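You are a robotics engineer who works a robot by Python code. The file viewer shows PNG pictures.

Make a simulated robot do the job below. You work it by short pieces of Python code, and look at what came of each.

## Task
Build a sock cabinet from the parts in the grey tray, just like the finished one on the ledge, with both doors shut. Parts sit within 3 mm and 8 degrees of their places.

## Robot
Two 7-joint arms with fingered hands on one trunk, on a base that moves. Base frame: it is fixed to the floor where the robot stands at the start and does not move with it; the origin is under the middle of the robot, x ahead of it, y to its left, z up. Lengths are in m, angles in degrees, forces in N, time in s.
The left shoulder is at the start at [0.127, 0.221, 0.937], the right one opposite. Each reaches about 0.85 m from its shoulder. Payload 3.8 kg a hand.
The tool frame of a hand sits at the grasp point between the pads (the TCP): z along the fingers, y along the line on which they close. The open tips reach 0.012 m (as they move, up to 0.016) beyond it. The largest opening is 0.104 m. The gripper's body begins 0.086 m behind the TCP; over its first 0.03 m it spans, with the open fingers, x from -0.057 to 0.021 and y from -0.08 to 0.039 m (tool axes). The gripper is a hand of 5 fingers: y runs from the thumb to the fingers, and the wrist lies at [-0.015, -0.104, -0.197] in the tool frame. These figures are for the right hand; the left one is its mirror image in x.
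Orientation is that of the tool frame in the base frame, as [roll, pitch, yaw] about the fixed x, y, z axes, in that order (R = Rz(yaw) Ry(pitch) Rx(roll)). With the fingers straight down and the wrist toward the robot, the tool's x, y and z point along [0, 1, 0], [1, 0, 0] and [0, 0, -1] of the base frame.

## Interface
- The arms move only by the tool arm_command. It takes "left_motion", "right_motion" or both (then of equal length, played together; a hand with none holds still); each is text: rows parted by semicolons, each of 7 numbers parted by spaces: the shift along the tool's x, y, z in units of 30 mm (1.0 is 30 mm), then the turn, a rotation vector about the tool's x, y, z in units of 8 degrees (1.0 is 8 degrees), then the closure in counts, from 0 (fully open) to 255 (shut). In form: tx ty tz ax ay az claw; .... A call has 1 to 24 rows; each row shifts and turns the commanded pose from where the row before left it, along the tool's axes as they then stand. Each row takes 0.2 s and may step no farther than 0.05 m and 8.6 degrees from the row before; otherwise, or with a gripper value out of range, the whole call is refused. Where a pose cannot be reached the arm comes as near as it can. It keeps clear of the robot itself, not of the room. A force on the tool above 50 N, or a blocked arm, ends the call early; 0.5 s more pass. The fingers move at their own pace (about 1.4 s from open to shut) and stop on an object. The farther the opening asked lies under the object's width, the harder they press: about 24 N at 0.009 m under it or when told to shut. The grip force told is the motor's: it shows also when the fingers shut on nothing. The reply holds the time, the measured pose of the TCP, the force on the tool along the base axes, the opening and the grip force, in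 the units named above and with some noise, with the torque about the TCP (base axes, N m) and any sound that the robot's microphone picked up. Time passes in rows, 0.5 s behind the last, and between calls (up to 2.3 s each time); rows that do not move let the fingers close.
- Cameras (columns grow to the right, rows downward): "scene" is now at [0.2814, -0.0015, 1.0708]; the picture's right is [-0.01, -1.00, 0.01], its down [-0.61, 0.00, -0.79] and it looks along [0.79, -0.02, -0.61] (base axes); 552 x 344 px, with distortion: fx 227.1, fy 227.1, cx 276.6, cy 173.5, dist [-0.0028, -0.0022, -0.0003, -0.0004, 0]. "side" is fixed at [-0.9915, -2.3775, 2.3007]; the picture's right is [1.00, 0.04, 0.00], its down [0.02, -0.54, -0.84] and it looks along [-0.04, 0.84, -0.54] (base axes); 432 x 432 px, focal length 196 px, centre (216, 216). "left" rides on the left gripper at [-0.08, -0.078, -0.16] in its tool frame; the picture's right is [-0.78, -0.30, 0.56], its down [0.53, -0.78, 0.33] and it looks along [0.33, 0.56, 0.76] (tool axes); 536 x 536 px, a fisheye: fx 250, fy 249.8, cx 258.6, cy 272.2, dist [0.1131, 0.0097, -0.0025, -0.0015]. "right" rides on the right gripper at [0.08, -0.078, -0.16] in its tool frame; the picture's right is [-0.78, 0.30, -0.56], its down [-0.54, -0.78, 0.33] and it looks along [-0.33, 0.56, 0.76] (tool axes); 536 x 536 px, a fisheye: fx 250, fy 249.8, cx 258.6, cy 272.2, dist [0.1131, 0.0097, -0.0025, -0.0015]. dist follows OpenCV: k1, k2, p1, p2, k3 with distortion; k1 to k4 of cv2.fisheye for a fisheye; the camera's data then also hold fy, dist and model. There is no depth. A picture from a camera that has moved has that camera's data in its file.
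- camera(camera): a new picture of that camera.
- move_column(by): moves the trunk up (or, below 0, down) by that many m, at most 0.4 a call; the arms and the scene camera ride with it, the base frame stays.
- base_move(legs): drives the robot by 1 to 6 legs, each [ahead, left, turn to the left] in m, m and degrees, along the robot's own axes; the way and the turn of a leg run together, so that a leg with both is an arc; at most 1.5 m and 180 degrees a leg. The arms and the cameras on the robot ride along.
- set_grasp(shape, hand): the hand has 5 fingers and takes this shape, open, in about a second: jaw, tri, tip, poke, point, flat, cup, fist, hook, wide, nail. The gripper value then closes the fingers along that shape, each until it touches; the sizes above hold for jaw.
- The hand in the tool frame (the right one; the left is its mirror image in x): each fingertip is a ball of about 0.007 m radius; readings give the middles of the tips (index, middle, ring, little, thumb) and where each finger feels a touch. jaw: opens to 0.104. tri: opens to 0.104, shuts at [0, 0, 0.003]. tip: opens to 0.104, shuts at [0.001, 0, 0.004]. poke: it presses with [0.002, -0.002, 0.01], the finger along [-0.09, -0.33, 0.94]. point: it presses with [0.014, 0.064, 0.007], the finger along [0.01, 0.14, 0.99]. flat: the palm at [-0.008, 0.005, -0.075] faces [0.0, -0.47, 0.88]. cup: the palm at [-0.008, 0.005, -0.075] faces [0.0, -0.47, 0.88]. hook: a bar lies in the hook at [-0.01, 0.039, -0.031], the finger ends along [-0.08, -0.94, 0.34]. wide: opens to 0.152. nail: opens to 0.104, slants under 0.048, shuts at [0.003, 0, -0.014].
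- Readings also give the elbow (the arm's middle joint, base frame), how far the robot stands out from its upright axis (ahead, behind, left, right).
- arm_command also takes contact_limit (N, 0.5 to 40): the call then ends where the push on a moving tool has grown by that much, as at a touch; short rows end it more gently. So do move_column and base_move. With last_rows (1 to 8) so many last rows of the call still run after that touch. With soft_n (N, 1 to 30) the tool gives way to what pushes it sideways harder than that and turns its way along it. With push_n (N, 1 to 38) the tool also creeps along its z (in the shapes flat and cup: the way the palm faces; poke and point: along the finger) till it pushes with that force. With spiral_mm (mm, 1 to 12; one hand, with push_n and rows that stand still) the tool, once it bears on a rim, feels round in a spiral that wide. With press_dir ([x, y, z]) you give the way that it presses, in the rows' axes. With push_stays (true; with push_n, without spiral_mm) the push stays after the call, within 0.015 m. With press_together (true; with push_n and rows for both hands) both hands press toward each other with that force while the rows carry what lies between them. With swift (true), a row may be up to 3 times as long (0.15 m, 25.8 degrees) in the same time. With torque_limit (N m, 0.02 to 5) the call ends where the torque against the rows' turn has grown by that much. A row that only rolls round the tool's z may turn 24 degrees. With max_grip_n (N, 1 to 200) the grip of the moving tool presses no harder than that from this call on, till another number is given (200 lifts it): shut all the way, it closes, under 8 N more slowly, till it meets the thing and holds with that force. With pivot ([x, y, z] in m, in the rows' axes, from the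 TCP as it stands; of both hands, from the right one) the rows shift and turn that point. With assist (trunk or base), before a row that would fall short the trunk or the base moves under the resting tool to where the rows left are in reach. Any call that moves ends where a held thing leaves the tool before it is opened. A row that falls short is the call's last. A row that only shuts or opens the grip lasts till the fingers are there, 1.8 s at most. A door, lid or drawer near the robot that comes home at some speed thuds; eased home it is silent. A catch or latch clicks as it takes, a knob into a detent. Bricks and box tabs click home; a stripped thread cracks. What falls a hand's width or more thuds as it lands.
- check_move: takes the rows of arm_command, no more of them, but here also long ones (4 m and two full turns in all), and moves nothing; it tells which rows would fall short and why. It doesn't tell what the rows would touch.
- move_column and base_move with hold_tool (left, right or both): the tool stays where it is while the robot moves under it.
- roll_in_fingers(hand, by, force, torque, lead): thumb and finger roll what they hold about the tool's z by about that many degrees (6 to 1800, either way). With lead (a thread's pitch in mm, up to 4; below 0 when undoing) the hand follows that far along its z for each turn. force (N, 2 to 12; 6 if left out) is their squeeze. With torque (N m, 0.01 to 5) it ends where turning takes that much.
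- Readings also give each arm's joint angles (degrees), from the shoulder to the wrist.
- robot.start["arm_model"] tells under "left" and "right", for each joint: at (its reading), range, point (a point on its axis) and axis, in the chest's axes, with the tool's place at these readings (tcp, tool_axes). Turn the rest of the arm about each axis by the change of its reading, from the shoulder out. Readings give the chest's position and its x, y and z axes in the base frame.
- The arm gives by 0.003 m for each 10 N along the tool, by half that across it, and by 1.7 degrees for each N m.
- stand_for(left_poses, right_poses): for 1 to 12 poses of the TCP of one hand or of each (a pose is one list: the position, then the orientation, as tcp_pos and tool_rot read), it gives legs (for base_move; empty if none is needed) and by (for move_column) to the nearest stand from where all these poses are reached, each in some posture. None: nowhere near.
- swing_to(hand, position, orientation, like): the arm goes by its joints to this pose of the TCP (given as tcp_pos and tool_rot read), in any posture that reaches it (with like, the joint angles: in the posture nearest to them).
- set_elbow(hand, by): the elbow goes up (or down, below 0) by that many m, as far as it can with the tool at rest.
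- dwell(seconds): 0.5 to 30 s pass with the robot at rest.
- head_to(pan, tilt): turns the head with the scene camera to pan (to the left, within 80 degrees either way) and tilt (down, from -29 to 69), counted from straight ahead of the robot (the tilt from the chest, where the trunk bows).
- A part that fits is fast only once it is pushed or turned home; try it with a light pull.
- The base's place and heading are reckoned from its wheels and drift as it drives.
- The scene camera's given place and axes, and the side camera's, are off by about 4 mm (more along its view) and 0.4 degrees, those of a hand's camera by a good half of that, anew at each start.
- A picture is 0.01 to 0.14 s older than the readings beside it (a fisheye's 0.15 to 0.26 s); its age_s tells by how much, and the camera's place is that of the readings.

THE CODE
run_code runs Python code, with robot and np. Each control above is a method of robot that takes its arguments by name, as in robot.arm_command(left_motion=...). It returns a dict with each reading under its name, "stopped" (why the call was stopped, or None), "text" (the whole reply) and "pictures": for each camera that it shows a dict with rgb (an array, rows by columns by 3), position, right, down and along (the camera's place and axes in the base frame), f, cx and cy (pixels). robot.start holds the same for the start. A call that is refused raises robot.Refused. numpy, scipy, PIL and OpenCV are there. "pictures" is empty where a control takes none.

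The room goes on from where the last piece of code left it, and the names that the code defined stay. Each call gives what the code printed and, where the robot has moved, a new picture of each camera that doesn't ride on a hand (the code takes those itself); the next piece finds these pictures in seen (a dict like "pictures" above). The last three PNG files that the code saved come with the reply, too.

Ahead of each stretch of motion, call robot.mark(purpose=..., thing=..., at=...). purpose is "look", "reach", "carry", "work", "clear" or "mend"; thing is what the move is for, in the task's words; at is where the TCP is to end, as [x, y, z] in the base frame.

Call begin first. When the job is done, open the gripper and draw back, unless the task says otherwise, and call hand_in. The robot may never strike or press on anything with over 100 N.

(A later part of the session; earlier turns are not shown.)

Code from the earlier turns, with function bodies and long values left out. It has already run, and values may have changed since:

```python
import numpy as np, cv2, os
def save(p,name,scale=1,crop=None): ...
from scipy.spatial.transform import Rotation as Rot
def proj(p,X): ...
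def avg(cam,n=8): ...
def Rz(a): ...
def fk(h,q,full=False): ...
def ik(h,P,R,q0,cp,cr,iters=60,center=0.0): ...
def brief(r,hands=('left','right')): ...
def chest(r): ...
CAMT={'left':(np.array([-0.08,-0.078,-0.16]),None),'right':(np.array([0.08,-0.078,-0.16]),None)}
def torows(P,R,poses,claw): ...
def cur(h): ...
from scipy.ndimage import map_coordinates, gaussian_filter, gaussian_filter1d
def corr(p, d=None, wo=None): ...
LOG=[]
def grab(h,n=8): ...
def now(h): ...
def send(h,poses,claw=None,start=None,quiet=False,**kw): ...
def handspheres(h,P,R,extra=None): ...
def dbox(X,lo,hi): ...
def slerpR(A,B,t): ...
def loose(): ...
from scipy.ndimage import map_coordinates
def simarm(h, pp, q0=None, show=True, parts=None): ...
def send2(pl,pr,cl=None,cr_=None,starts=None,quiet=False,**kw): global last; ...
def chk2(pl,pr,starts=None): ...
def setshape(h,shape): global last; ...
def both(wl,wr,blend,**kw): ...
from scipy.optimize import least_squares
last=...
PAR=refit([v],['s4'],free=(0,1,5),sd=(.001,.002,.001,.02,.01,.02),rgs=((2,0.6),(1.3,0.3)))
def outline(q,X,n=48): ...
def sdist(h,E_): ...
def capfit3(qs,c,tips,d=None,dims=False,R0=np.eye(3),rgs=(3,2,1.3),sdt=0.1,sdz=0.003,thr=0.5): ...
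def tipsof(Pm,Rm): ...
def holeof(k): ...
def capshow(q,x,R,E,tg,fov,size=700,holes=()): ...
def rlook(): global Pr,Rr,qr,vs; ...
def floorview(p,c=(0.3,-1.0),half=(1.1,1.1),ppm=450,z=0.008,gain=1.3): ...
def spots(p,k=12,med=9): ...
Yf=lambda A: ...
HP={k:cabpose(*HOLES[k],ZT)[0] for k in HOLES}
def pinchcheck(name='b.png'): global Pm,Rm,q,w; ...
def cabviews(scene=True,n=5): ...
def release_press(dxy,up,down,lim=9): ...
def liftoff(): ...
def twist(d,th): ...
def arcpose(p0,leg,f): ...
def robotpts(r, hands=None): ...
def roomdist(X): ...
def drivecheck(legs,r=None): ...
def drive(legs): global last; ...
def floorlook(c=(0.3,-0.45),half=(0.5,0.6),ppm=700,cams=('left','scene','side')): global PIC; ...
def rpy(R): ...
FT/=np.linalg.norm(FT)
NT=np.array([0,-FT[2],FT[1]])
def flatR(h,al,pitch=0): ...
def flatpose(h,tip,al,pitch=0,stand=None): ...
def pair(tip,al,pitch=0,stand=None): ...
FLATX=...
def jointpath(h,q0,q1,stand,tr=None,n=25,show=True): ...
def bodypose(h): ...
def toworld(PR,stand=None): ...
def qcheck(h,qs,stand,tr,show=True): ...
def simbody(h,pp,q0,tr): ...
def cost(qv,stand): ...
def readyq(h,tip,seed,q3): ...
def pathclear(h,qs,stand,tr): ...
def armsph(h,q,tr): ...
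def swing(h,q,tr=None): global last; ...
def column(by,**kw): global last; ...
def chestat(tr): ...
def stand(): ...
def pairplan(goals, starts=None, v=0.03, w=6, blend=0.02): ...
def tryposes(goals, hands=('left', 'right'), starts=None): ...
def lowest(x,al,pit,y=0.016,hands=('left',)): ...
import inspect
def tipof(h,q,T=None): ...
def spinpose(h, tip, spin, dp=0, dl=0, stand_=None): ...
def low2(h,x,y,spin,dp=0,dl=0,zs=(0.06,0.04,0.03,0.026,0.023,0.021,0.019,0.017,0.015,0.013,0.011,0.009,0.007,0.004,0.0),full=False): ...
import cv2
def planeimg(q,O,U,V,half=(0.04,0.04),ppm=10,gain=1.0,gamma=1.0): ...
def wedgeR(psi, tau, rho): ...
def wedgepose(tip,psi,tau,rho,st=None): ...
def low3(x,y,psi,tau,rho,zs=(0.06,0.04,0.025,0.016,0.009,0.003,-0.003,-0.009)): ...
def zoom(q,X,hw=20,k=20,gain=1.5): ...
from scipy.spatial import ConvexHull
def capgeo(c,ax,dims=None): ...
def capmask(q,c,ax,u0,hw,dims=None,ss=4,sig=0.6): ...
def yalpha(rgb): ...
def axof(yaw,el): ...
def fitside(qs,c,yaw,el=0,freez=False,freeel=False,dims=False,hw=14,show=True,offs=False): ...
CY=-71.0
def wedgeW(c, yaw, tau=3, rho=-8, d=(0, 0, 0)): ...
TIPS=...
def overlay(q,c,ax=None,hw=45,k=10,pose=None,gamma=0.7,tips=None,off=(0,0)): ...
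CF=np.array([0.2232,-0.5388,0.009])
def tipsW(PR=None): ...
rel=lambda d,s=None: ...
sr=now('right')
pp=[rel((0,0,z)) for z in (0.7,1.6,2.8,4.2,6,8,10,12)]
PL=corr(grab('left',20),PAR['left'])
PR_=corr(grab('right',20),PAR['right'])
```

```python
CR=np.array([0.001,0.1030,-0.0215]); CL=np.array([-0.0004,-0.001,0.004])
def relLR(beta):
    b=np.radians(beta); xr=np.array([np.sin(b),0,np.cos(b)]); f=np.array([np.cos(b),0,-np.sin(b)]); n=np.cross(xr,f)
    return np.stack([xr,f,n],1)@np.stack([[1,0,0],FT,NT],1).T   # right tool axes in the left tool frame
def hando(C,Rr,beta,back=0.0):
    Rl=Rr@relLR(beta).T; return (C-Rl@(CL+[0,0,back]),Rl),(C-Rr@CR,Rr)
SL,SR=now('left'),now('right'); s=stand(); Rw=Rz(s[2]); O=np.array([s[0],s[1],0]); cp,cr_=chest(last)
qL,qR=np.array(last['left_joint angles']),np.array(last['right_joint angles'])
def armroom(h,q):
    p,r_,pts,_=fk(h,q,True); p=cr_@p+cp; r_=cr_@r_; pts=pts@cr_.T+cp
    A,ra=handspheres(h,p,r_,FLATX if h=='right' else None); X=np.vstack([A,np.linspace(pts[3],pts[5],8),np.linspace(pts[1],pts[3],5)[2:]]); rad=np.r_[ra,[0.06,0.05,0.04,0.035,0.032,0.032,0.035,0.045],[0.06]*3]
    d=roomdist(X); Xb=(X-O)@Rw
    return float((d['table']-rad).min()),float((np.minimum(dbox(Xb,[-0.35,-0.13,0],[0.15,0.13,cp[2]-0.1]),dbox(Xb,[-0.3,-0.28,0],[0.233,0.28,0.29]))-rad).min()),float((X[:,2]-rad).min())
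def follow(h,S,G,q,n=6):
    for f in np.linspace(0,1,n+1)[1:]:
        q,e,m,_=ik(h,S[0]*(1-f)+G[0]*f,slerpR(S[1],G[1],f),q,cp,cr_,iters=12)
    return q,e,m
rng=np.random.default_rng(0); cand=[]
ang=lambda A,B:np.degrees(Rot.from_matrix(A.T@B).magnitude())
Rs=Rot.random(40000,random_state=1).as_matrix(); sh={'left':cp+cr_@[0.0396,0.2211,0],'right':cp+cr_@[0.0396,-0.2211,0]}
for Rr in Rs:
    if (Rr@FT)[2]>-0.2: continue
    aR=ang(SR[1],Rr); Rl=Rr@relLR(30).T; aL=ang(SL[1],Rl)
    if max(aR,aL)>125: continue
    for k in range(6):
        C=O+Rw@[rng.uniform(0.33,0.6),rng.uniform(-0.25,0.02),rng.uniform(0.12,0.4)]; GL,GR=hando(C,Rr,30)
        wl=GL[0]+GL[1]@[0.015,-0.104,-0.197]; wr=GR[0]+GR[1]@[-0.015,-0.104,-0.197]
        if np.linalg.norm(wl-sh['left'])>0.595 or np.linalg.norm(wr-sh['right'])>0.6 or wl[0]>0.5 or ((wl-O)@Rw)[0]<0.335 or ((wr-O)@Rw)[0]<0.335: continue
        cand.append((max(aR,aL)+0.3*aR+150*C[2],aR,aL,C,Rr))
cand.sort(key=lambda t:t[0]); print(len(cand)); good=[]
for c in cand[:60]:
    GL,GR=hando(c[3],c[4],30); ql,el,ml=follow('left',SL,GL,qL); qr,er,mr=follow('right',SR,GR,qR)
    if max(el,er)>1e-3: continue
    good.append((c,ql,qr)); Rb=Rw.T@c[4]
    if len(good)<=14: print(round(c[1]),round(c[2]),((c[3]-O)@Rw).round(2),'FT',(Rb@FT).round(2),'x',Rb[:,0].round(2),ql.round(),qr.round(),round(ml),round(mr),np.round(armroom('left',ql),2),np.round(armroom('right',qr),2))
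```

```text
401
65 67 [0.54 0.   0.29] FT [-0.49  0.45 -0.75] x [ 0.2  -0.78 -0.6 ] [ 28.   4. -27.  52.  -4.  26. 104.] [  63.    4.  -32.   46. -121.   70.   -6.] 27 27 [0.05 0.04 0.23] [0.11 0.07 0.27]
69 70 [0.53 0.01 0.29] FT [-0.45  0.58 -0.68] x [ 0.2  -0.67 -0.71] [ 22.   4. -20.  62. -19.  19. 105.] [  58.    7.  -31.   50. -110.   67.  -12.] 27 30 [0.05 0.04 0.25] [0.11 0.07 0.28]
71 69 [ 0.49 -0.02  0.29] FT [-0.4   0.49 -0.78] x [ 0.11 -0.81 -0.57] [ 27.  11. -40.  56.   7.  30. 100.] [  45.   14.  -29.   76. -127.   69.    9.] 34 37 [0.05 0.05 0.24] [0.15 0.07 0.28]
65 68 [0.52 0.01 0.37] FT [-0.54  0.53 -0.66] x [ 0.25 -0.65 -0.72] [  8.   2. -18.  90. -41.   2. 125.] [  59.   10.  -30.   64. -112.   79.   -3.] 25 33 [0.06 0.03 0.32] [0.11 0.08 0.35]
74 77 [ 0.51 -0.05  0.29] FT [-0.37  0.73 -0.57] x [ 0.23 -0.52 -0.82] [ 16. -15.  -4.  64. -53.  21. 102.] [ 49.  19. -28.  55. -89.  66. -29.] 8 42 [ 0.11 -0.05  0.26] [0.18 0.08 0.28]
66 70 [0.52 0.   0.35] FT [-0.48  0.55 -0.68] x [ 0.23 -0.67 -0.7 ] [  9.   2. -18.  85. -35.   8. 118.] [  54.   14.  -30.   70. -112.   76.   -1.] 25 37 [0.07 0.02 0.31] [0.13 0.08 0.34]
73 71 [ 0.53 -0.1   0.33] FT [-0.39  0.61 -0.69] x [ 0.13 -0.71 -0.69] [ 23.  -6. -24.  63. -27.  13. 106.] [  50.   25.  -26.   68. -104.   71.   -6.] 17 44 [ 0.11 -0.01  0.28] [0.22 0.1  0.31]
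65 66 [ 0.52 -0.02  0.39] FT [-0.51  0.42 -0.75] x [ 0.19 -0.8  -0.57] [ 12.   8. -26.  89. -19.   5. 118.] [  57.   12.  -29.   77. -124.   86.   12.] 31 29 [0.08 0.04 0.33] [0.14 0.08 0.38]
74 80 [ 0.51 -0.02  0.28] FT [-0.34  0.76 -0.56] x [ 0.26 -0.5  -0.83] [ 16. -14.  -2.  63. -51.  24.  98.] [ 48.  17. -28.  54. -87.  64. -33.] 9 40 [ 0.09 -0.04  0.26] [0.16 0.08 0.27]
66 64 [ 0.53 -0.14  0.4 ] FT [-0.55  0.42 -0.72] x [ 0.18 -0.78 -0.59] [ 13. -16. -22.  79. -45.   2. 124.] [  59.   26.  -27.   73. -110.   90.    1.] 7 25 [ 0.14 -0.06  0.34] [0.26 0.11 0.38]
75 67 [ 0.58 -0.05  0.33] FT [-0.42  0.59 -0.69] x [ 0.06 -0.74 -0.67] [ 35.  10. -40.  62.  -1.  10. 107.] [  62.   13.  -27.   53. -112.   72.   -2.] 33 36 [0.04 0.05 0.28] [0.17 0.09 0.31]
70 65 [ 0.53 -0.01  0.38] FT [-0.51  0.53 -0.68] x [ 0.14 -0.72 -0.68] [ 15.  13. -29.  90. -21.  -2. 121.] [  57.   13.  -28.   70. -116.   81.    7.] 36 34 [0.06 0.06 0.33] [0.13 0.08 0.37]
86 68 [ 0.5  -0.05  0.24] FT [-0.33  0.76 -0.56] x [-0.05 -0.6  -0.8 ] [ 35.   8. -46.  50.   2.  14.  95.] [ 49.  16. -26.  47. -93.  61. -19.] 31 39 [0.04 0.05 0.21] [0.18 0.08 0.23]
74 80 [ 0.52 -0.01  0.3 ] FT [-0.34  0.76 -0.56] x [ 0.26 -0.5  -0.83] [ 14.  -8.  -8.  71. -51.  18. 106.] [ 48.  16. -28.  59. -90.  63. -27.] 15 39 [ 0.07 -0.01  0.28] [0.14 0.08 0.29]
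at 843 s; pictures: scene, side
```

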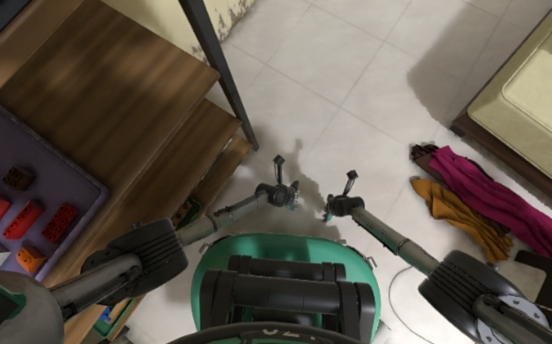

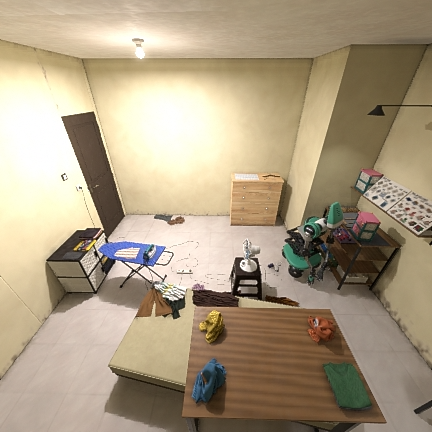

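```python
def seg(a,b,r0,r1,n=6): return np.c_[np.linspace(a,b,n),np.linspace(r0,r1,n)]
def flatmodel(h):
    S=[seg(t,np.array([t[0]*0.9,0,0])+[0,0.025,-0.0625],0.007,0.0105,12) for t in TIPS[:4]]+[seg(TIPS[4],[0.012,-0.01,-0.085],0.009,0.016,10)]
    S+=[seg([x,0.02,-0.066],[x*0.5-0.008,-0.04,-0.115],0.016,0.028) for x in (0.008,-0.018,-0.043)]+[seg([-0.015,-0.04,-0.115],[-0.015,-0.104,-0.197],0.04,0.05),seg([0.02,-0.085,-0.17],[0.085,-0.085,-0.172],0.01,0.022)]
    S=np.vstack(S)
    if h=='left': S[:,0]*=-1
    return S
def tipmodel(op=0.022):
    S=[seg([0,op,0.004],[-0.002,op+0.009,-0.010],0.007,0.0085),seg([-0.002,op+0.009,-0.010],[-0.006,0.042,-0.033],0.0085,0.009),seg([-0.006,0.042,-0.033],[-0.011,0.025,-0.0625],0.009,0.01),
       seg([0,-op-0.001,0.004],[-0.003,-op-0.012,-0.018],0.008,0.0105),seg([-0.003,-op-0.012,-0.018],[-0.008,-0.04,-0.06],0.0105,0.014)]
    for x,z in ((0.010,-0.022),(0.027,-0.03),(0.041,-0.04)): S+=[seg([x,0.025,z],[x,-0.005,z],0.009,0.009),seg([x,0.025,z],[x,0.025,-0.0625],0.009,0.01),seg([x,-0.005,z],[x,-0.005,z-0.025],0.008,0.007)]
    S+=[seg([x,0.02,-0.066],[x*0.5+0.008,-0.04,-0.115],0.016,0.028) for x in (-0.008,0.018,0.043)]+[seg([0.015,-0.04,-0.115],[0.015,-0.104,-0.197],0.04,0.05),seg([-0.02,-0.085,-0.17],[-0.085,-0.085,-0.172],0.01,0.022)]
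    return np.vstack(S)
def gap(A,PA,B,PB):
    a=A[:,:3]@PA[1].T+PA[0]; b=B[:,:3]@PB[1].T+PB[0]; d=np.linalg.norm(a[:,None]-b[None],axis=2)-A[:,3,None]-B[None,:,3]; i,j=np.unravel_index(d.argmin(),d.shape); return round(d[i,j]*1000,1),A[i,:3].round(3).tolist(),B[j,:3].round(3).tolist()
f=np.array([-0.38,0.54,-0.75]); f/=np.linalg.norm(f); x=np.array([0.10,-0.79,-0.61]); x-=f*(x@f); x/=np.linalg.norm(x)
RH=Rw@np.stack([x,f,np.cross(x,f)],1)@np.stack([[1,0,0],FT,NT],1).T; CH=O+Rw@[0.505,-0.07,0.295]; BETA=30
GL0,GR=hando(CH,RH,BETA); GLp,_=hando(CH,RH,BETA,0.05)
for b in (0,0.01,0.03,0.05): print(b,gap(tipmodel(),hando(CH,RH,BETA,b)[0],flatmodel('right'),GR))
print('closed',gap(tipmodel(0.013),GL0,flatmodel('right'),GR))
mR=(SR[0]+Rw@[0.01,0,0.07],slerpR(SR[1],GR[1],0.08)); mL=(SL[0]+Rw@[0.02,0.035,0.08],slerpR(SL[1],GLp[1],0.25))
pl,pr=both([SL,mL,GLp],[SR,mR,GR],0.04,v=0.026,w=5.5,ease=3.0); print(len(pl))
print([gap(flatmodel('left'),a,flatmodel('right'),b)[0] for a,b in zip(pl,pr)])
print(chk2(pl,pr,(SL,SR)))
print(chk2(pl+[hando(CH,RH,BETA,b)[0] for b in (0.03,0.01,0)],pr+[GR]*3,(SL,SR)))
for h,pp,q in (('left',pl,qL),('right',pr,qR)):
    out=[]
    for P,R in pp: q,e,m,_=ik(h,P,R,q,cp,cr_,iters=20); out.append((*armroom(h,q),m))
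    print(h,np.min(out,0).round(3),q.round())
```

```text
0 (np.float64(3.3), [0.01, 0.001, -0.022], [-0.01, 0.106, -0.019])
0.01 (np.float64(7.9), [0.0, -0.023, 0.004], [-0.01, 0.106, -0.019])
0.03 (np.float64(14.2), [0.0, -0.023, 0.004], [-0.01, 0.106, -0.019])
0.05 (np.float64(24.7), [0.0, -0.023, 0.004], [-0.032, 0.098, -0.024])
closed (np.float64(2.2), [-0.001, -0.016, -0.0], [-0.01, 0.106, -0.019])
18
[np.float64(72.6), np.float64(77.2), np.float64(83.6), np.float64(91.4), np.float64(98.9), np.float64(104.5), np.float64(105.5), np.float64(105.8), np.float64(102.1), np.float64(96.5), np.float64(91.8), np.float64(88.1), np.float64(83.9), np.float64(78.6), np.float64(75.4), np.float64(74.9), np.float64(73.2), np.float64(72.6)]
every row is in reach
every row is in reach
left [ 0.028  0.038  0.133 28.432] [ 23.  11. -35.  63.  -4.  24. 103.]
right [ 0.195  0.042  0.013 23.938] [  44.   20.  -26.   75. -118.   68.    3.]
at 843 s; pictures: scene, side
```

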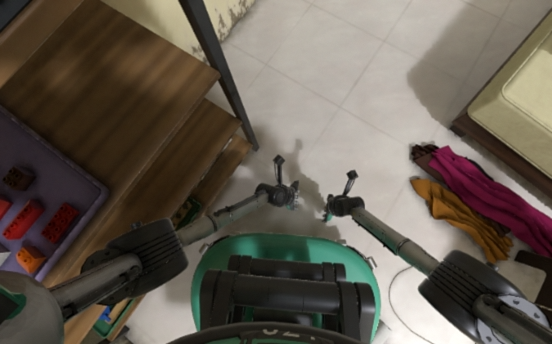

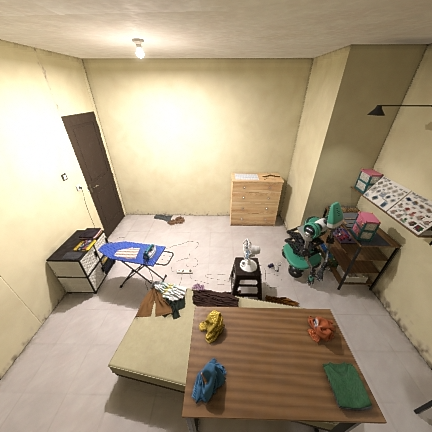

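```python
robot.mark(purpose='mend',thing='fallen cap',at=[float(a) for a in GR[0]])
send2(pl,pr,cl=0,cr_=0,starts=(SL,SR)); print(last['right_fingertips'][:2],last.get('right_touch'))
if not last['stopped'] and last.get('right_touch'):
    setshape('left','tip'); brief(last,['left']); print(last['right_fingertips'][:2],last.get('right_touch'))
PL=corr(grab('left',16),PAR['left']); PR_=corr(grab('right',16),PAR['right'])
P,R=cur('right'); c=P+R@CR
save(PL['rgb'],'a.png'); save(overlay(PL,c,R[:,0],hw=35,k=12),'b.png'); save(overlay(PR_,c,R[:,0],hw=70,k=6),'c.png')
```

```text
t=847.9 stopped=None
L pos [0.4163, -0.6086, 0.3016] rot [-122.1, 72.7, 105.4] F [0.0, -0.4, 0.5] T [0.0, -0.01, 0.0] w 0.0 gf 0.0 q [23.5, 11.8, -36.2, 62.9, -1.5, 24.1, 102.7] elbow [0.4814, -0.1655, 0.5795]
R pos [0.4062, -0.737, 0.34] rot [-136.2, 37.6, -142.7] F [0.7, 0.5, -0.3] T [-0.02, 0.01, 0.02] w 0.0961 gf 0.1 q [44.6, 20.1, -26.7, 75.0, -117.9, 67.8, 3.2] elbow [0.0424, -0.5444, 0.6009]
left joints allow a turn about the tool's z of: [30.0, -70.0]
right joints allow a turn about the tool's z of: [120.0, -70.0]
stops so far: 2
   left err mm [ 1.  -0.6 -1.2] deg [ 0.35  0.19 -0.14]
   right err mm [0.6 0.4 0.4] deg [-0.16  0.18 -0.17]
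[[0.0125, 0.0966, -0.0249], [-0.0109, 0.1059, -0.0197]] None
at 848 s; pictures: scene, side, a.png, b.png, c.png
```

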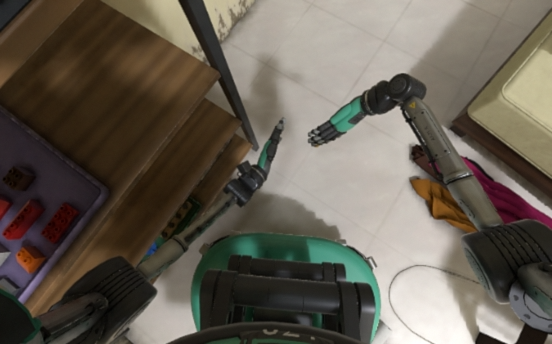

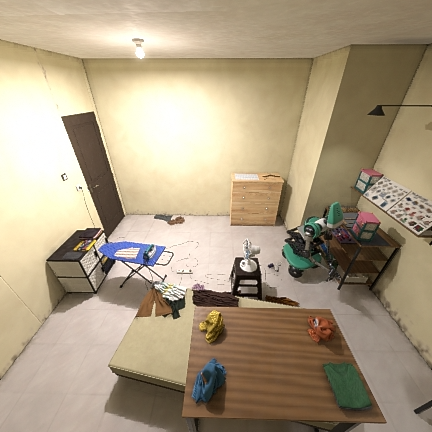

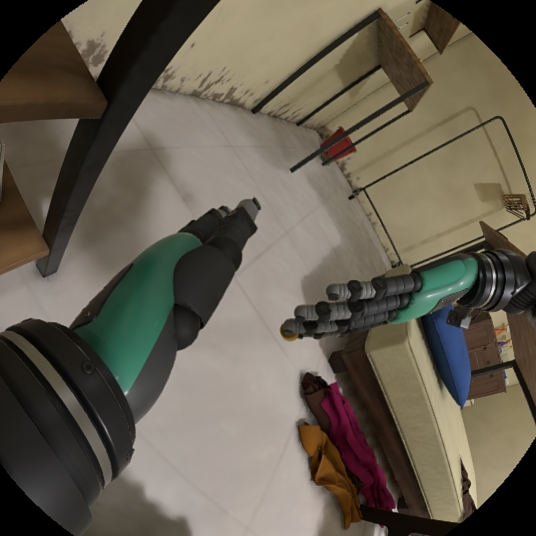

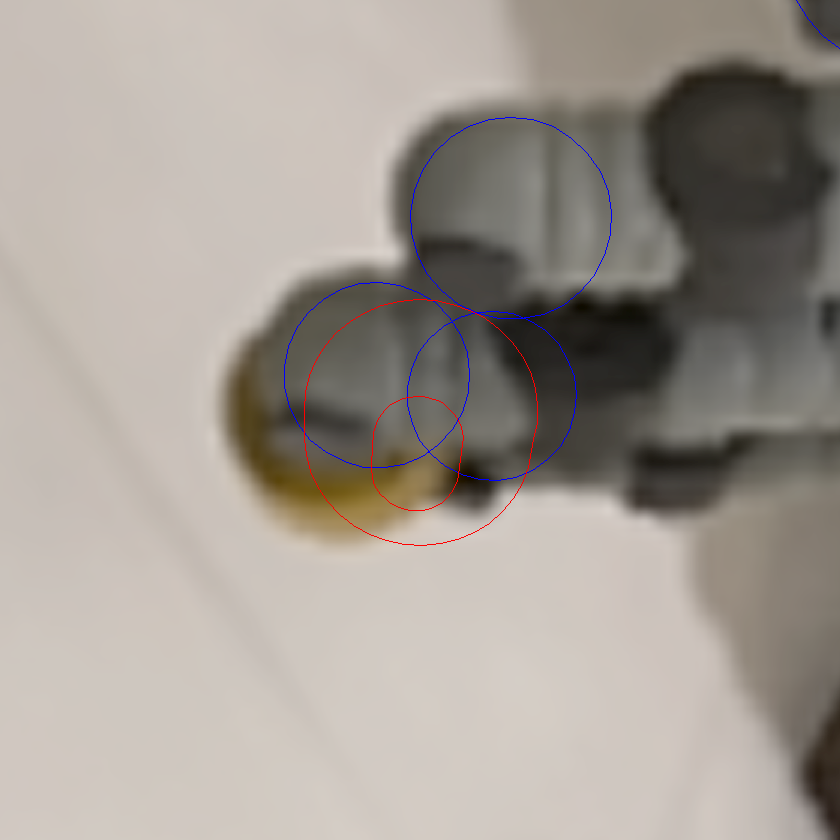

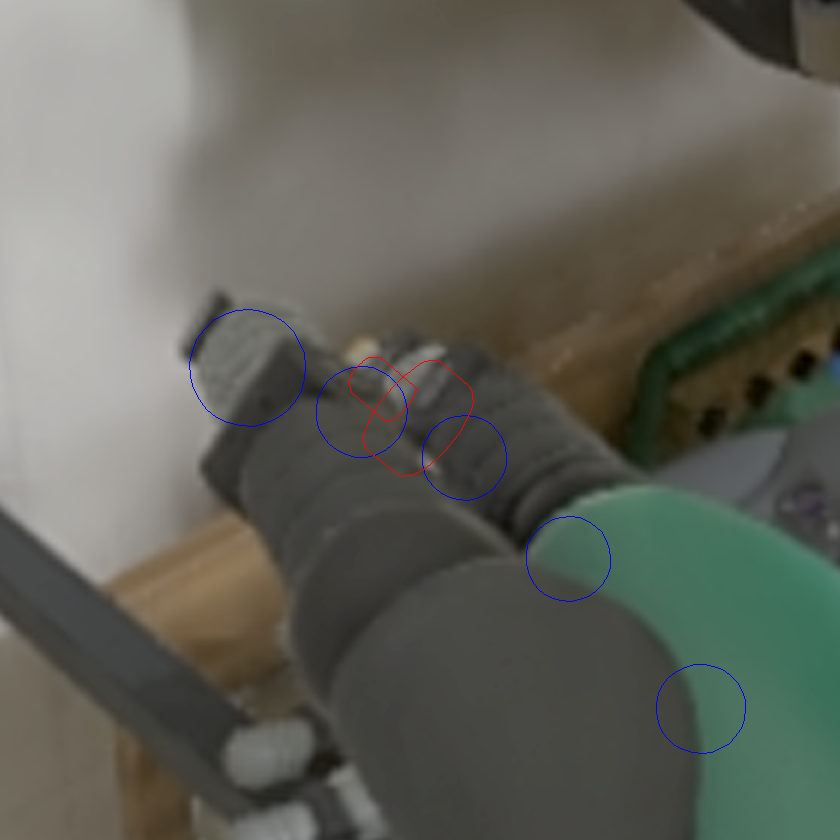

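```python
def rimedges(q,c,ax,rg=3,thr=0.35):
    head,_=capgeo(c,ax); p,nn,_=outline(q,head,60); s=np.arange(-rg-1.5,rg+1.51,0.1)
    A=yalpha(q['rgb']); B=q['rgb'][...,2].astype(float); xy=[p[:,1,None]+nn[:,1,None]*s,p[:,0,None]+nn[:,0,None]*s]
    pa=map_coordinates(A,xy,order=1); pb=map_coordinates(B,xy,order=3); E=[]
    for i in range(len(p)):
        g=np.gradient(gaussian_filter1d(pb[i],3))[15:-15]; j=g.argmax()+15
        if 15<j<len(s)-16 and pa[i,j-15:j].max()>thr and pb[i,j+15]-pb[i,j-15]>40: E.append(p[i]+nn[i]*s[j])
    return np.array(E)
def rimfit(q,c,ax,name='a.png',k=16):
    ax=np.array(ax); e1=np.cross(ax,[0,0,1.]); e1/=np.linalg.norm(e1); e2=np.cross(ax,e1); x=np.zeros(2); mk=lambda x:c+(x[0]*e1+x[1]*e2)/1000
    for rg in (3,2,1.5):
        E=rimedges(q,mk(x),ax,rg); s=least_squares(lambda x:np.r_[sdist(outline(q,capgeo(mk(x),ax)[0])[2],E)/0.3,x/10],x,loss='cauchy'); x=s.x
    im,mp=zoom(q,mk(x),22,k,1.2)
    for G in capgeo(mk(x),ax): u=proj(q,G); cv2.polylines(im,[np.round(mp(u[ConvexHull(u).vertices])).astype(np.int32)],True,(255,0,0),1)
    for e in mp(E): cv2.circle(im,tuple(int(round(a)) for a in e),2,(0,255,0),-1)
    save(im,name); print('n',len(E),'rms px',round(float(np.sqrt(np.mean(s.fun[:-2]**2))*0.3),2)); return mk(x)
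P,R=cur('right'); Pl,Rl=cur('left')
c=rimfit(PL,P+R@(CR+0.0055*FT),R[:,0]); d=R.T@(c-P); print('in right',d,'FT',d@FT,'NT',d@NT,'in left',Rl.T@(c-Pl))
sc=corr(avg('scene',16),PAR['scene']); save(overlay(sc,c,R[:,0],hw=14,k=28,gamma=0.6),'b.png'); save(overlay(PR_,c,R[:,0],hw=25,k=16),'c.png')
```

```text
n 30 rms px 0.41
in right [ 0.001   0.1069 -0.0165] FT 0.08653795900842742 NT -0.06497143851189326 in left [0.0034 0.0005 0.0505]
at 848 s; pictures: a.png, b.png, c.png
```

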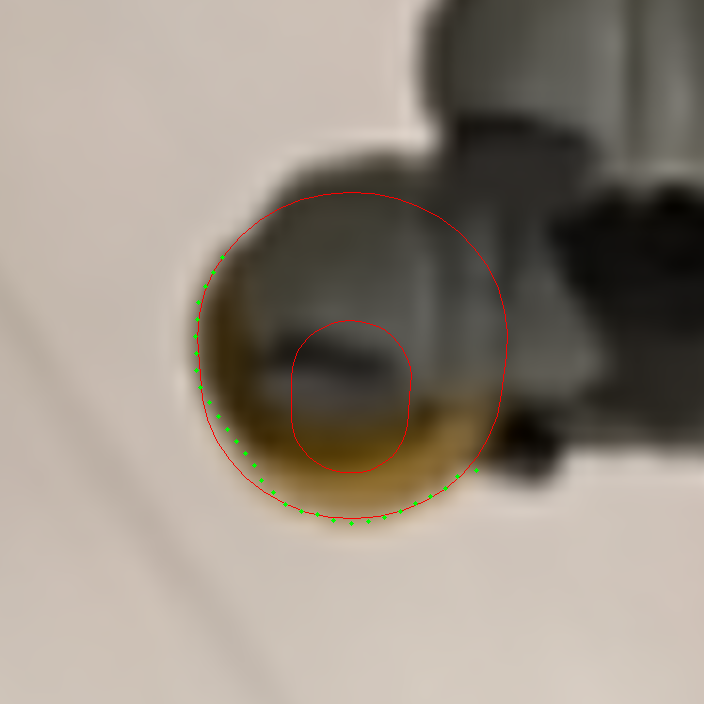

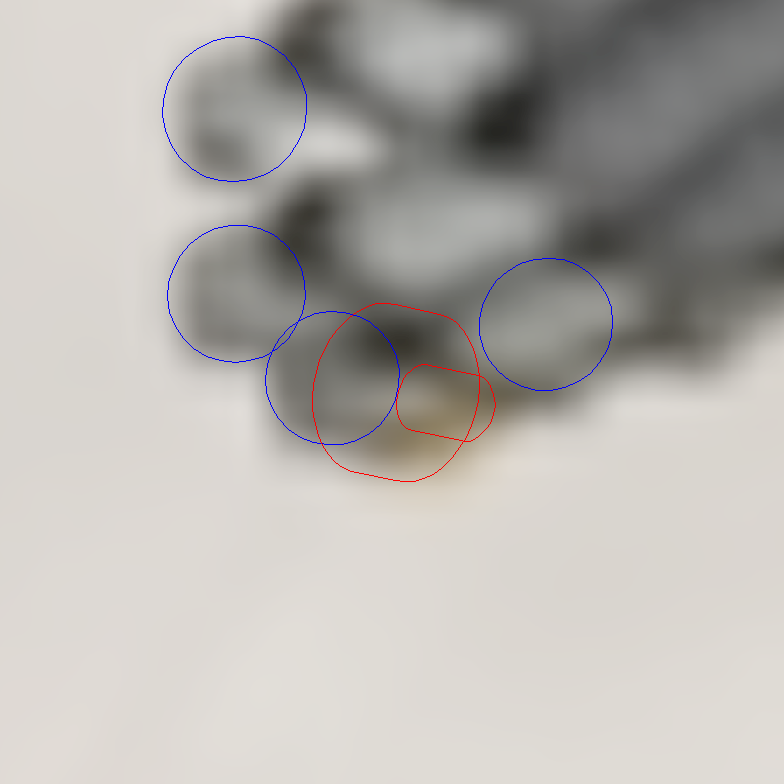

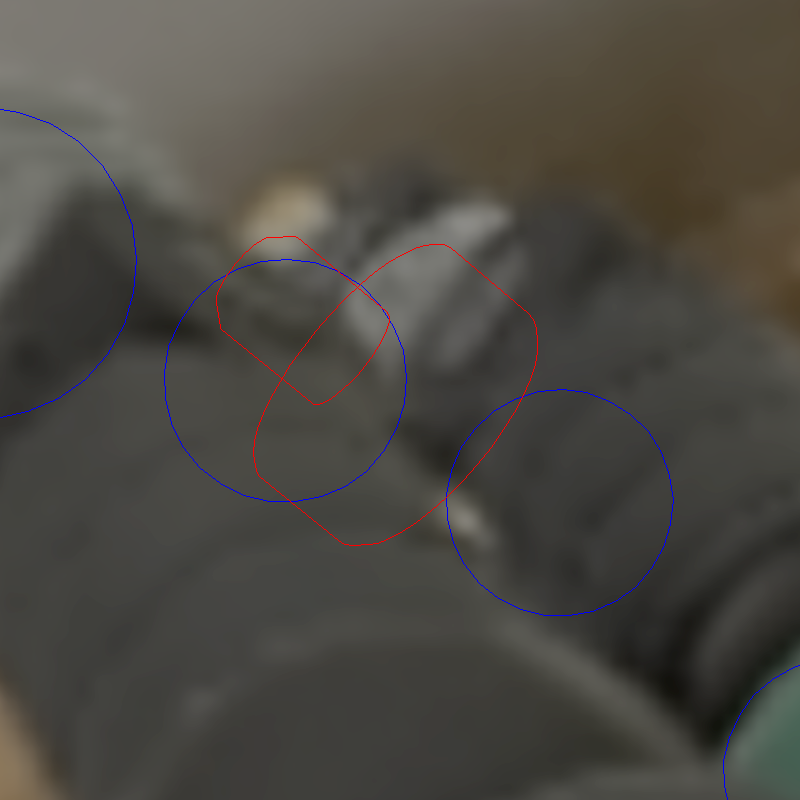

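```python
Ln=now('left'); Rn_=now('right')
Pl,Rl=cur('left'); cW=Pl+Rl@np.array([0.0031,0.0010,0.0507])      # the head's middle, as measured
axW=R@(np.array([1,0,0])-0.21*NT-0.1*FT); axW/=np.linalg.norm(axW)
CL=np.array([-0.0003,-0.001,0.0037])
Rg=Ln[1]@Rot.from_euler('x',6,degrees=True).as_matrix(); print('peg in left',Rg.T@axW)
G=(cW+0.0007*axW-Rg@CL,Rg)
print(gap(tipmodel(),G,flatmodel('right'),cur('right')),gap(tipmodel(0.014),G,flatmodel('right'),cur('right')))
pp=[(Ln[0]+(G[0]-Ln[0])*f,slerpR(Ln[1],Rg,min(1,f*1.3))) for f in (0.12,0.34,0.57,0.76,0.9,0.97,1)]
print([gap(tipmodel(o),p,flatmodel('right'),cur('right'))[0] for p,o in zip(pp,(0.055,0.048,0.04,0.032,0.025,0.023,0.023))])
t=robot.check_move(left_motion=';'.join(torows(*Ln,pp,0)))['text'].split('\n')[0]; print(t)
if t.startswith('every'):
    robot.mark(purpose='mend',thing='fallen cap',at=[float(a) for a in G[0]])
    setshape('left','tip'); print(last['time_s'],last['stopped'])
    send('left',pp,[45,90,135,170,178,178,178],start=Ln); print(last['left_fingertips'],last.get('left_touch'),last['right_fingertips'][:2],last.get('right_touch'))
    PL=corr(grab('left',16),PAR['left']); PR_=corr(grab('right',16),PAR['right'])
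    save(overlay(PL,cW,axW,hw=35,k=12),'a.png'); save(overlay(PR_,cW,axW,hw=45,k=9),'b.png')
    Pl,Rl=cur('left'); print('cap in left by kinematics',(Rl.T@(cW-Pl)*1000).round(1))
```

```text
peg in left [ 0.4    -0.1143  0.9093]
(np.float64(7.4), [-0.001, -0.025, -0.0], [-0.01, 0.106, -0.019]) (np.float64(0.4), [-0.001, -0.017, -0.0], [-0.01, 0.106, -0.019])
[np.float64(38.3), np.float64(31.2), np.float64(23.7), np.float64(16.3), np.float64(9.4), np.float64(8.1), np.float64(8.1)]
every row is in reach
848.8 None
t=851.3 stopped=None
L pos [0.3856, -0.6434, 0.2894] rot [-116.5, 72.7, 105.4] F [0.5, 0.1, -0.5] T [-0.04, 0.02, -0.01] w 0.0319 gf 0.0 q [33.8, 6.7, -43.1, 48.3, -2.8, 28.8, 107.0] elbow [0.4821, -0.2229, 0.5753]
left joints allow a turn about the tool's z of: [10.0, -60.0]
stops so far: 2
  err mm [ 0.5 -0.3 -0.6] deg [0.35 0.06 0.17]
[[0.0, 0.024, 0.0034], [0.0083, -0.004, -0.0476], [0.025, -0.0072, -0.0548], [0.0354, -0.0078, -0.0621], [0.0009, -0.0229, 0.0032]] None [[0.0125, 0.0966, -0.0249], [-0.0109, 0.1059, -0.0197]] None
cap in left by kinematics [-1.  -1.7  3.2]
at 851 s; pictures: scene, side, a.png, b.png
```

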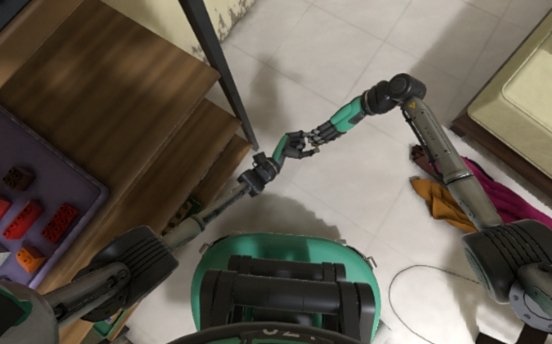

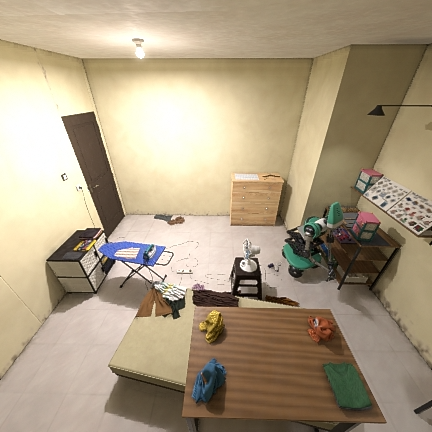

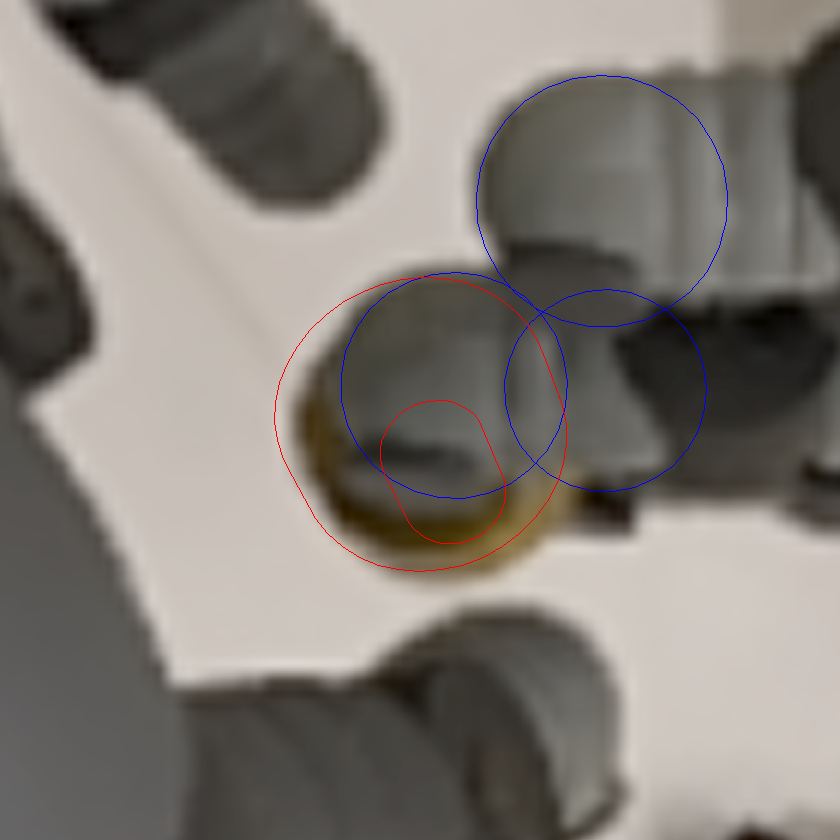

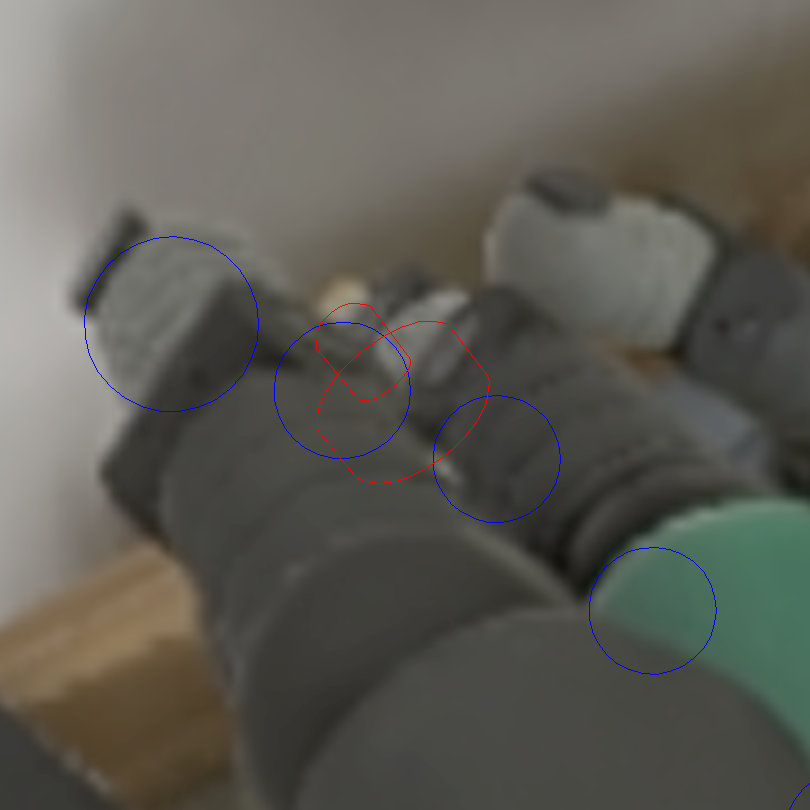

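```python
def rimfit2(q,c,ax,sdt=0.12,name='a.png',k=14,hw=28,tips=None):
    ax=np.array(ax); e1=np.cross(ax,[0,0,1.]); e1/=np.linalg.norm(e1); e2=np.cross(ax,e1); x=np.zeros(4); mk=lambda x:(c+(x[0]*e1+x[1]*e2)/1000,ax+x[2]*e1+x[3]*e2)
    for rg in (3,2,1.5):
        E=rimedges(q,*mk(x),rg); s=least_squares(lambda x:np.r_[sdist(outline(q,capgeo(*mk(x))[0])[2],E)/0.3,x[:2]/10,x[2:]/sdt],x,loss='cauchy',x_scale=[1,1,.1,.1]); x=s.x
    c2,a2=mk(x); a2=a2/np.linalg.norm(a2)
    im=overlay(q,c2,a2,hw=hw,k=k,pose=cur('left'),tips=np.array(last['left_fingertips'])[[0,4]]); _,mp=zoom(q,c2,hw,k)
    for e in mp(E): cv2.circle(im,tuple(int(round(a)) for a in e),2,(0,255,0),-1)
    save(im,name); print('n',len(E),'rms px',round(float(np.sqrt(np.mean(s.fun[:-4]**2))*0.3),2)); return c2,a2
Pl,Rl=cur('left'); P,R=cur('right')
for sdt in (1e-4,0.12):
    c2,a2=rimfit2(PL,cW,axW,sdt); print('in left',(Rl.T@(c2-Pl)*1000).round(1),(Rl.T@a2).round(2),'in right',(R.T@(c2-P)*1000).round(1),(R.T@a2).round(2))
save(overlay(PR_,c2,a2,hw=35,k=12,pose=cur('left'),tips=np.array(last['left_fingertips'])[[0,4]]),'b.png')
sc=corr(avg('scene',16),PAR['scene']); save(overlay(sc,c2,a2,hw=16,k=24,gamma=0.6,pose=cur('left'),tips=np.array(last['left_fingertips'])[[0,4]]),'c.png')
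```

```text
n 27 rms px 0.17
in left [-2.  -3.   3.4] [ 0.4  -0.11  0.91] in right [  0.6 106.3 -17.9] [ 0.97  0.01 -0.23]
n 28 rms px 0.2
in left [-2.  -3.   3.4] [ 0.38 -0.09  0.92] in right [  0.6 106.3 -17.9] [ 0.98 -0.02 -0.22]
at 851 s; pictures: a.png, b.png, c.png
```

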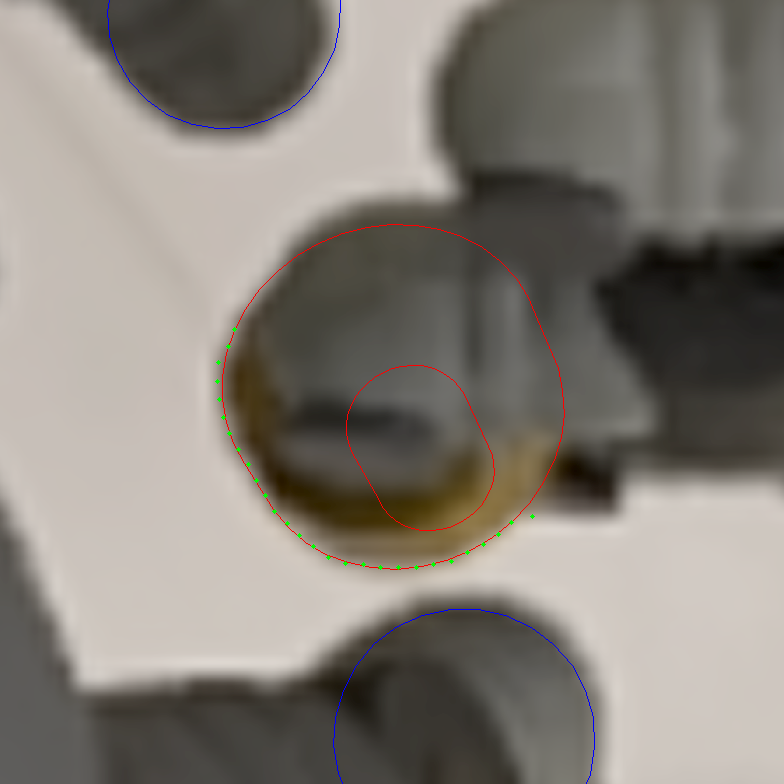

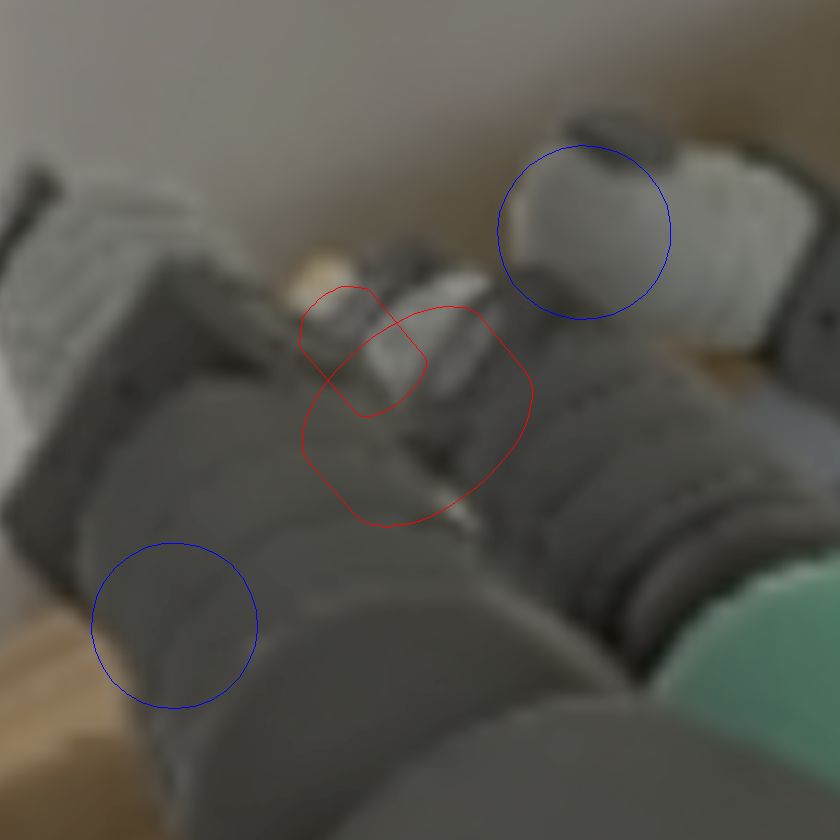

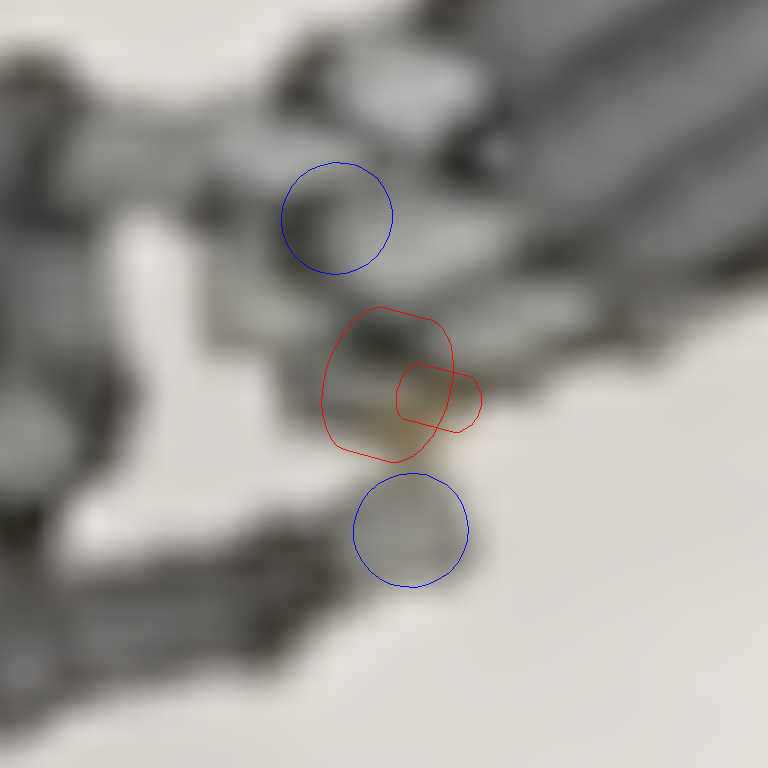

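```python
Ln=now('left'); d=Ln[1]@np.array([-0.0011,-0.0016,0.0010])
pp=[(Ln[0]+d*f,Ln[1]) for f in (0.7,1,1,1,1)]
robot.mark(purpose='mend',thing='fallen cap',at=[float(a) for a in pp[-1][0]])
send('left',pp,[180,183,186,255,255],start=Ln,max_grip_n=2.5); print(last['left_fingertips'],last.get('left_touch'),last['right_fingertips'][:2],last.get('right_touch'))
PL=corr(grab('left',16),PAR['left']); PR_=corr(grab('right',16),PAR['right'])
save(overlay(PL,c2,a2,hw=28,k=14,pose=cur('left'),tips=np.array(last['left_fingertips'])[[0,4]]),'a.png')
save(overlay(PR_,c2,a2,hw=35,k=12,pose=cur('left'),tips=np.array(last['left_fingertips'])[[0,4]]),'b.png')
```

```text
t=853.2 stopped=None
L pos [0.3822, -0.6418, 0.2907] rot [-116.5, 72.7, 105.4] F [-0.1, 0.1, -0.4] T [0.01, -0.02, 0.02] w 0.0103 gf 2.7 q [33.5, 6.8, -43.1, 49.0, -2.7, 28.4, 106.8] elbow [0.4826, -0.2169, 0.5766]
left_mean force: [0.11, -0.3, -0.35]
left_touch: [[-0.0013, 0.0081, 0.0047], -, -, -, [-0.0003, -0.0101, 0.0029]]
right_mean force: [-0.11, 0.05, -0.15]
right_touch: [[0.0072, 0.0985, -0.0235], -, -, -, -]
left joints allow a turn about the tool's z of: [20.0, -60.0]
stops so far: 2
  err mm [-0.8  0.6 -0.7] deg [0.37 0.01 0.22]
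[[-0.0014, 0.013, 0.0054], [0.0087, -0.0037, -0.0494], [0.0249, -0.0073, -0.0597], [0.0357, -0.0081, -0.0651], [0.0003, -0.0159, 0.0045]] [[-0.0013, 0.0081, 0.0047], None, None, None, [-0.0003, -0.0101, 0.0029]] [[0.0125, 0.0966, -0.0249], [-0.0109, 0.1059, -0.0197]] [[0.0072, 0.0985, -0.0235], None, None, None, None]
at 853 s; pictures: scene, side, a.png, b.png
```

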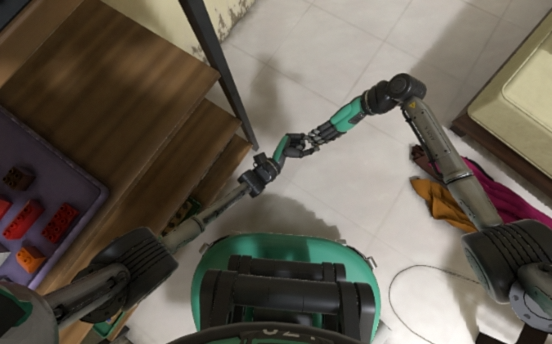

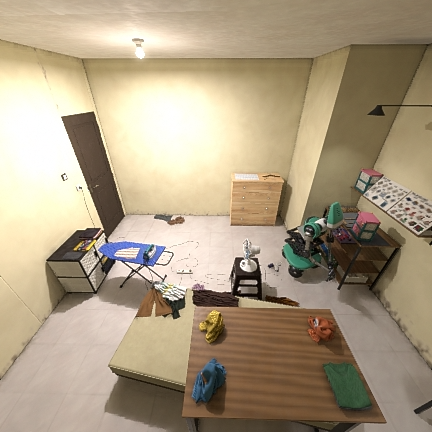

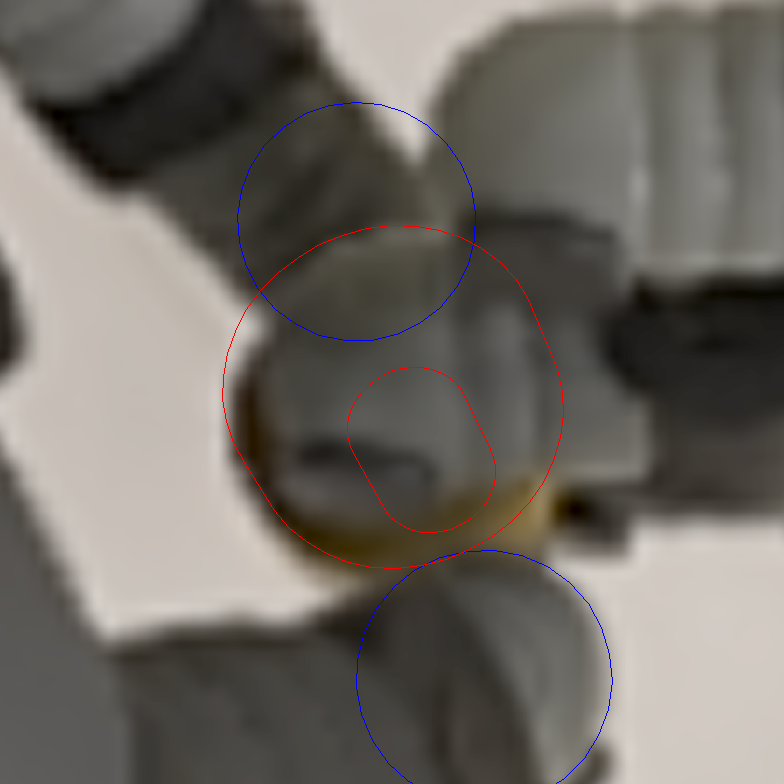

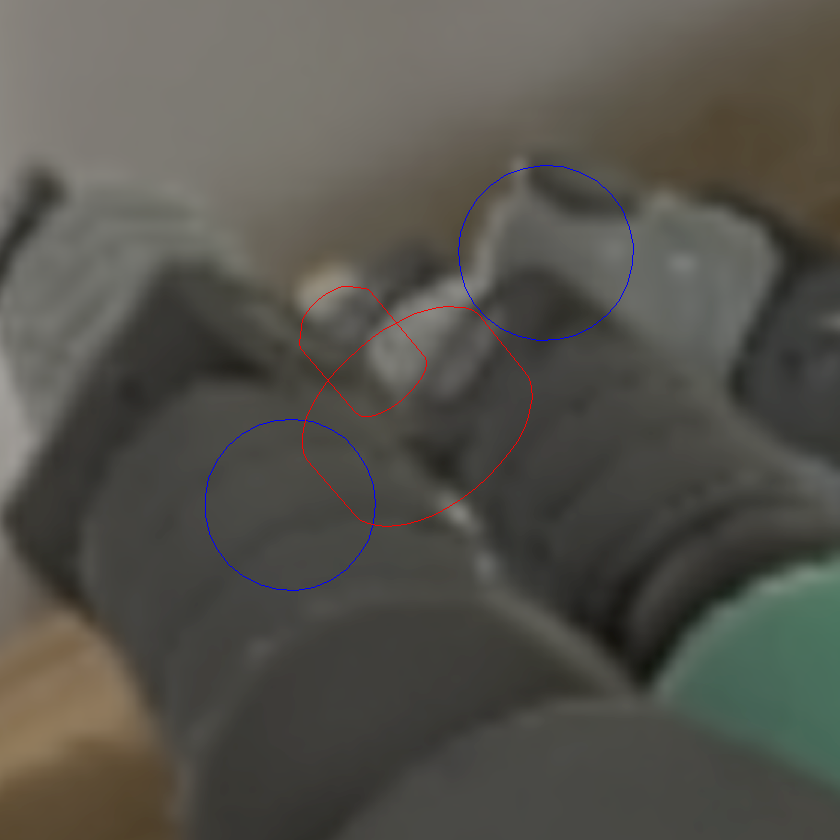

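```python
for i in (197,205,215): r=LOG[i]; print(r['right_shape'],r['right_tcp_pos'],r['right_tool_rot'],r['right_joint angles'])
print(holeof('FR'),CAMT['right'])
```

```text
poke [0.7359, -0.5305, 1.0388] [-109.8, 0.1, -7.8] [85.2, 68.0, -86.7, 108.6, -70.1, 63.2, -47.9]
poke [0.722, -0.6211, 1.0432] [-109.8, 0.1, -7.7] [84.0, 78.9, -84.9, 105.7, -63.9, 69.0, -61.7]
poke [0.7239, -0.621, 1.0416] [-109.9, 0.1, -7.9] [86.0, 78.9, -87.5, 105.6, -63.5, 68.5, -61.9]
(array([ 0.6153, -0.491 ,  1.0725]), array([[ 0.9843,  0.1767,  0.    ],
       [-0.1767,  0.9843, -0.    ],
       [-0.    ,  0.    ,  1.    ]])) (array([ 0.082 , -0.0782, -0.1597]), array([[-0.778 , -0.5326, -0.3331],
       [ 0.2943, -0.7775,  0.5558],
       [-0.5549,  0.3344,  0.7617]]))
at 853 s; pictures: none, as the robot has not moved
```

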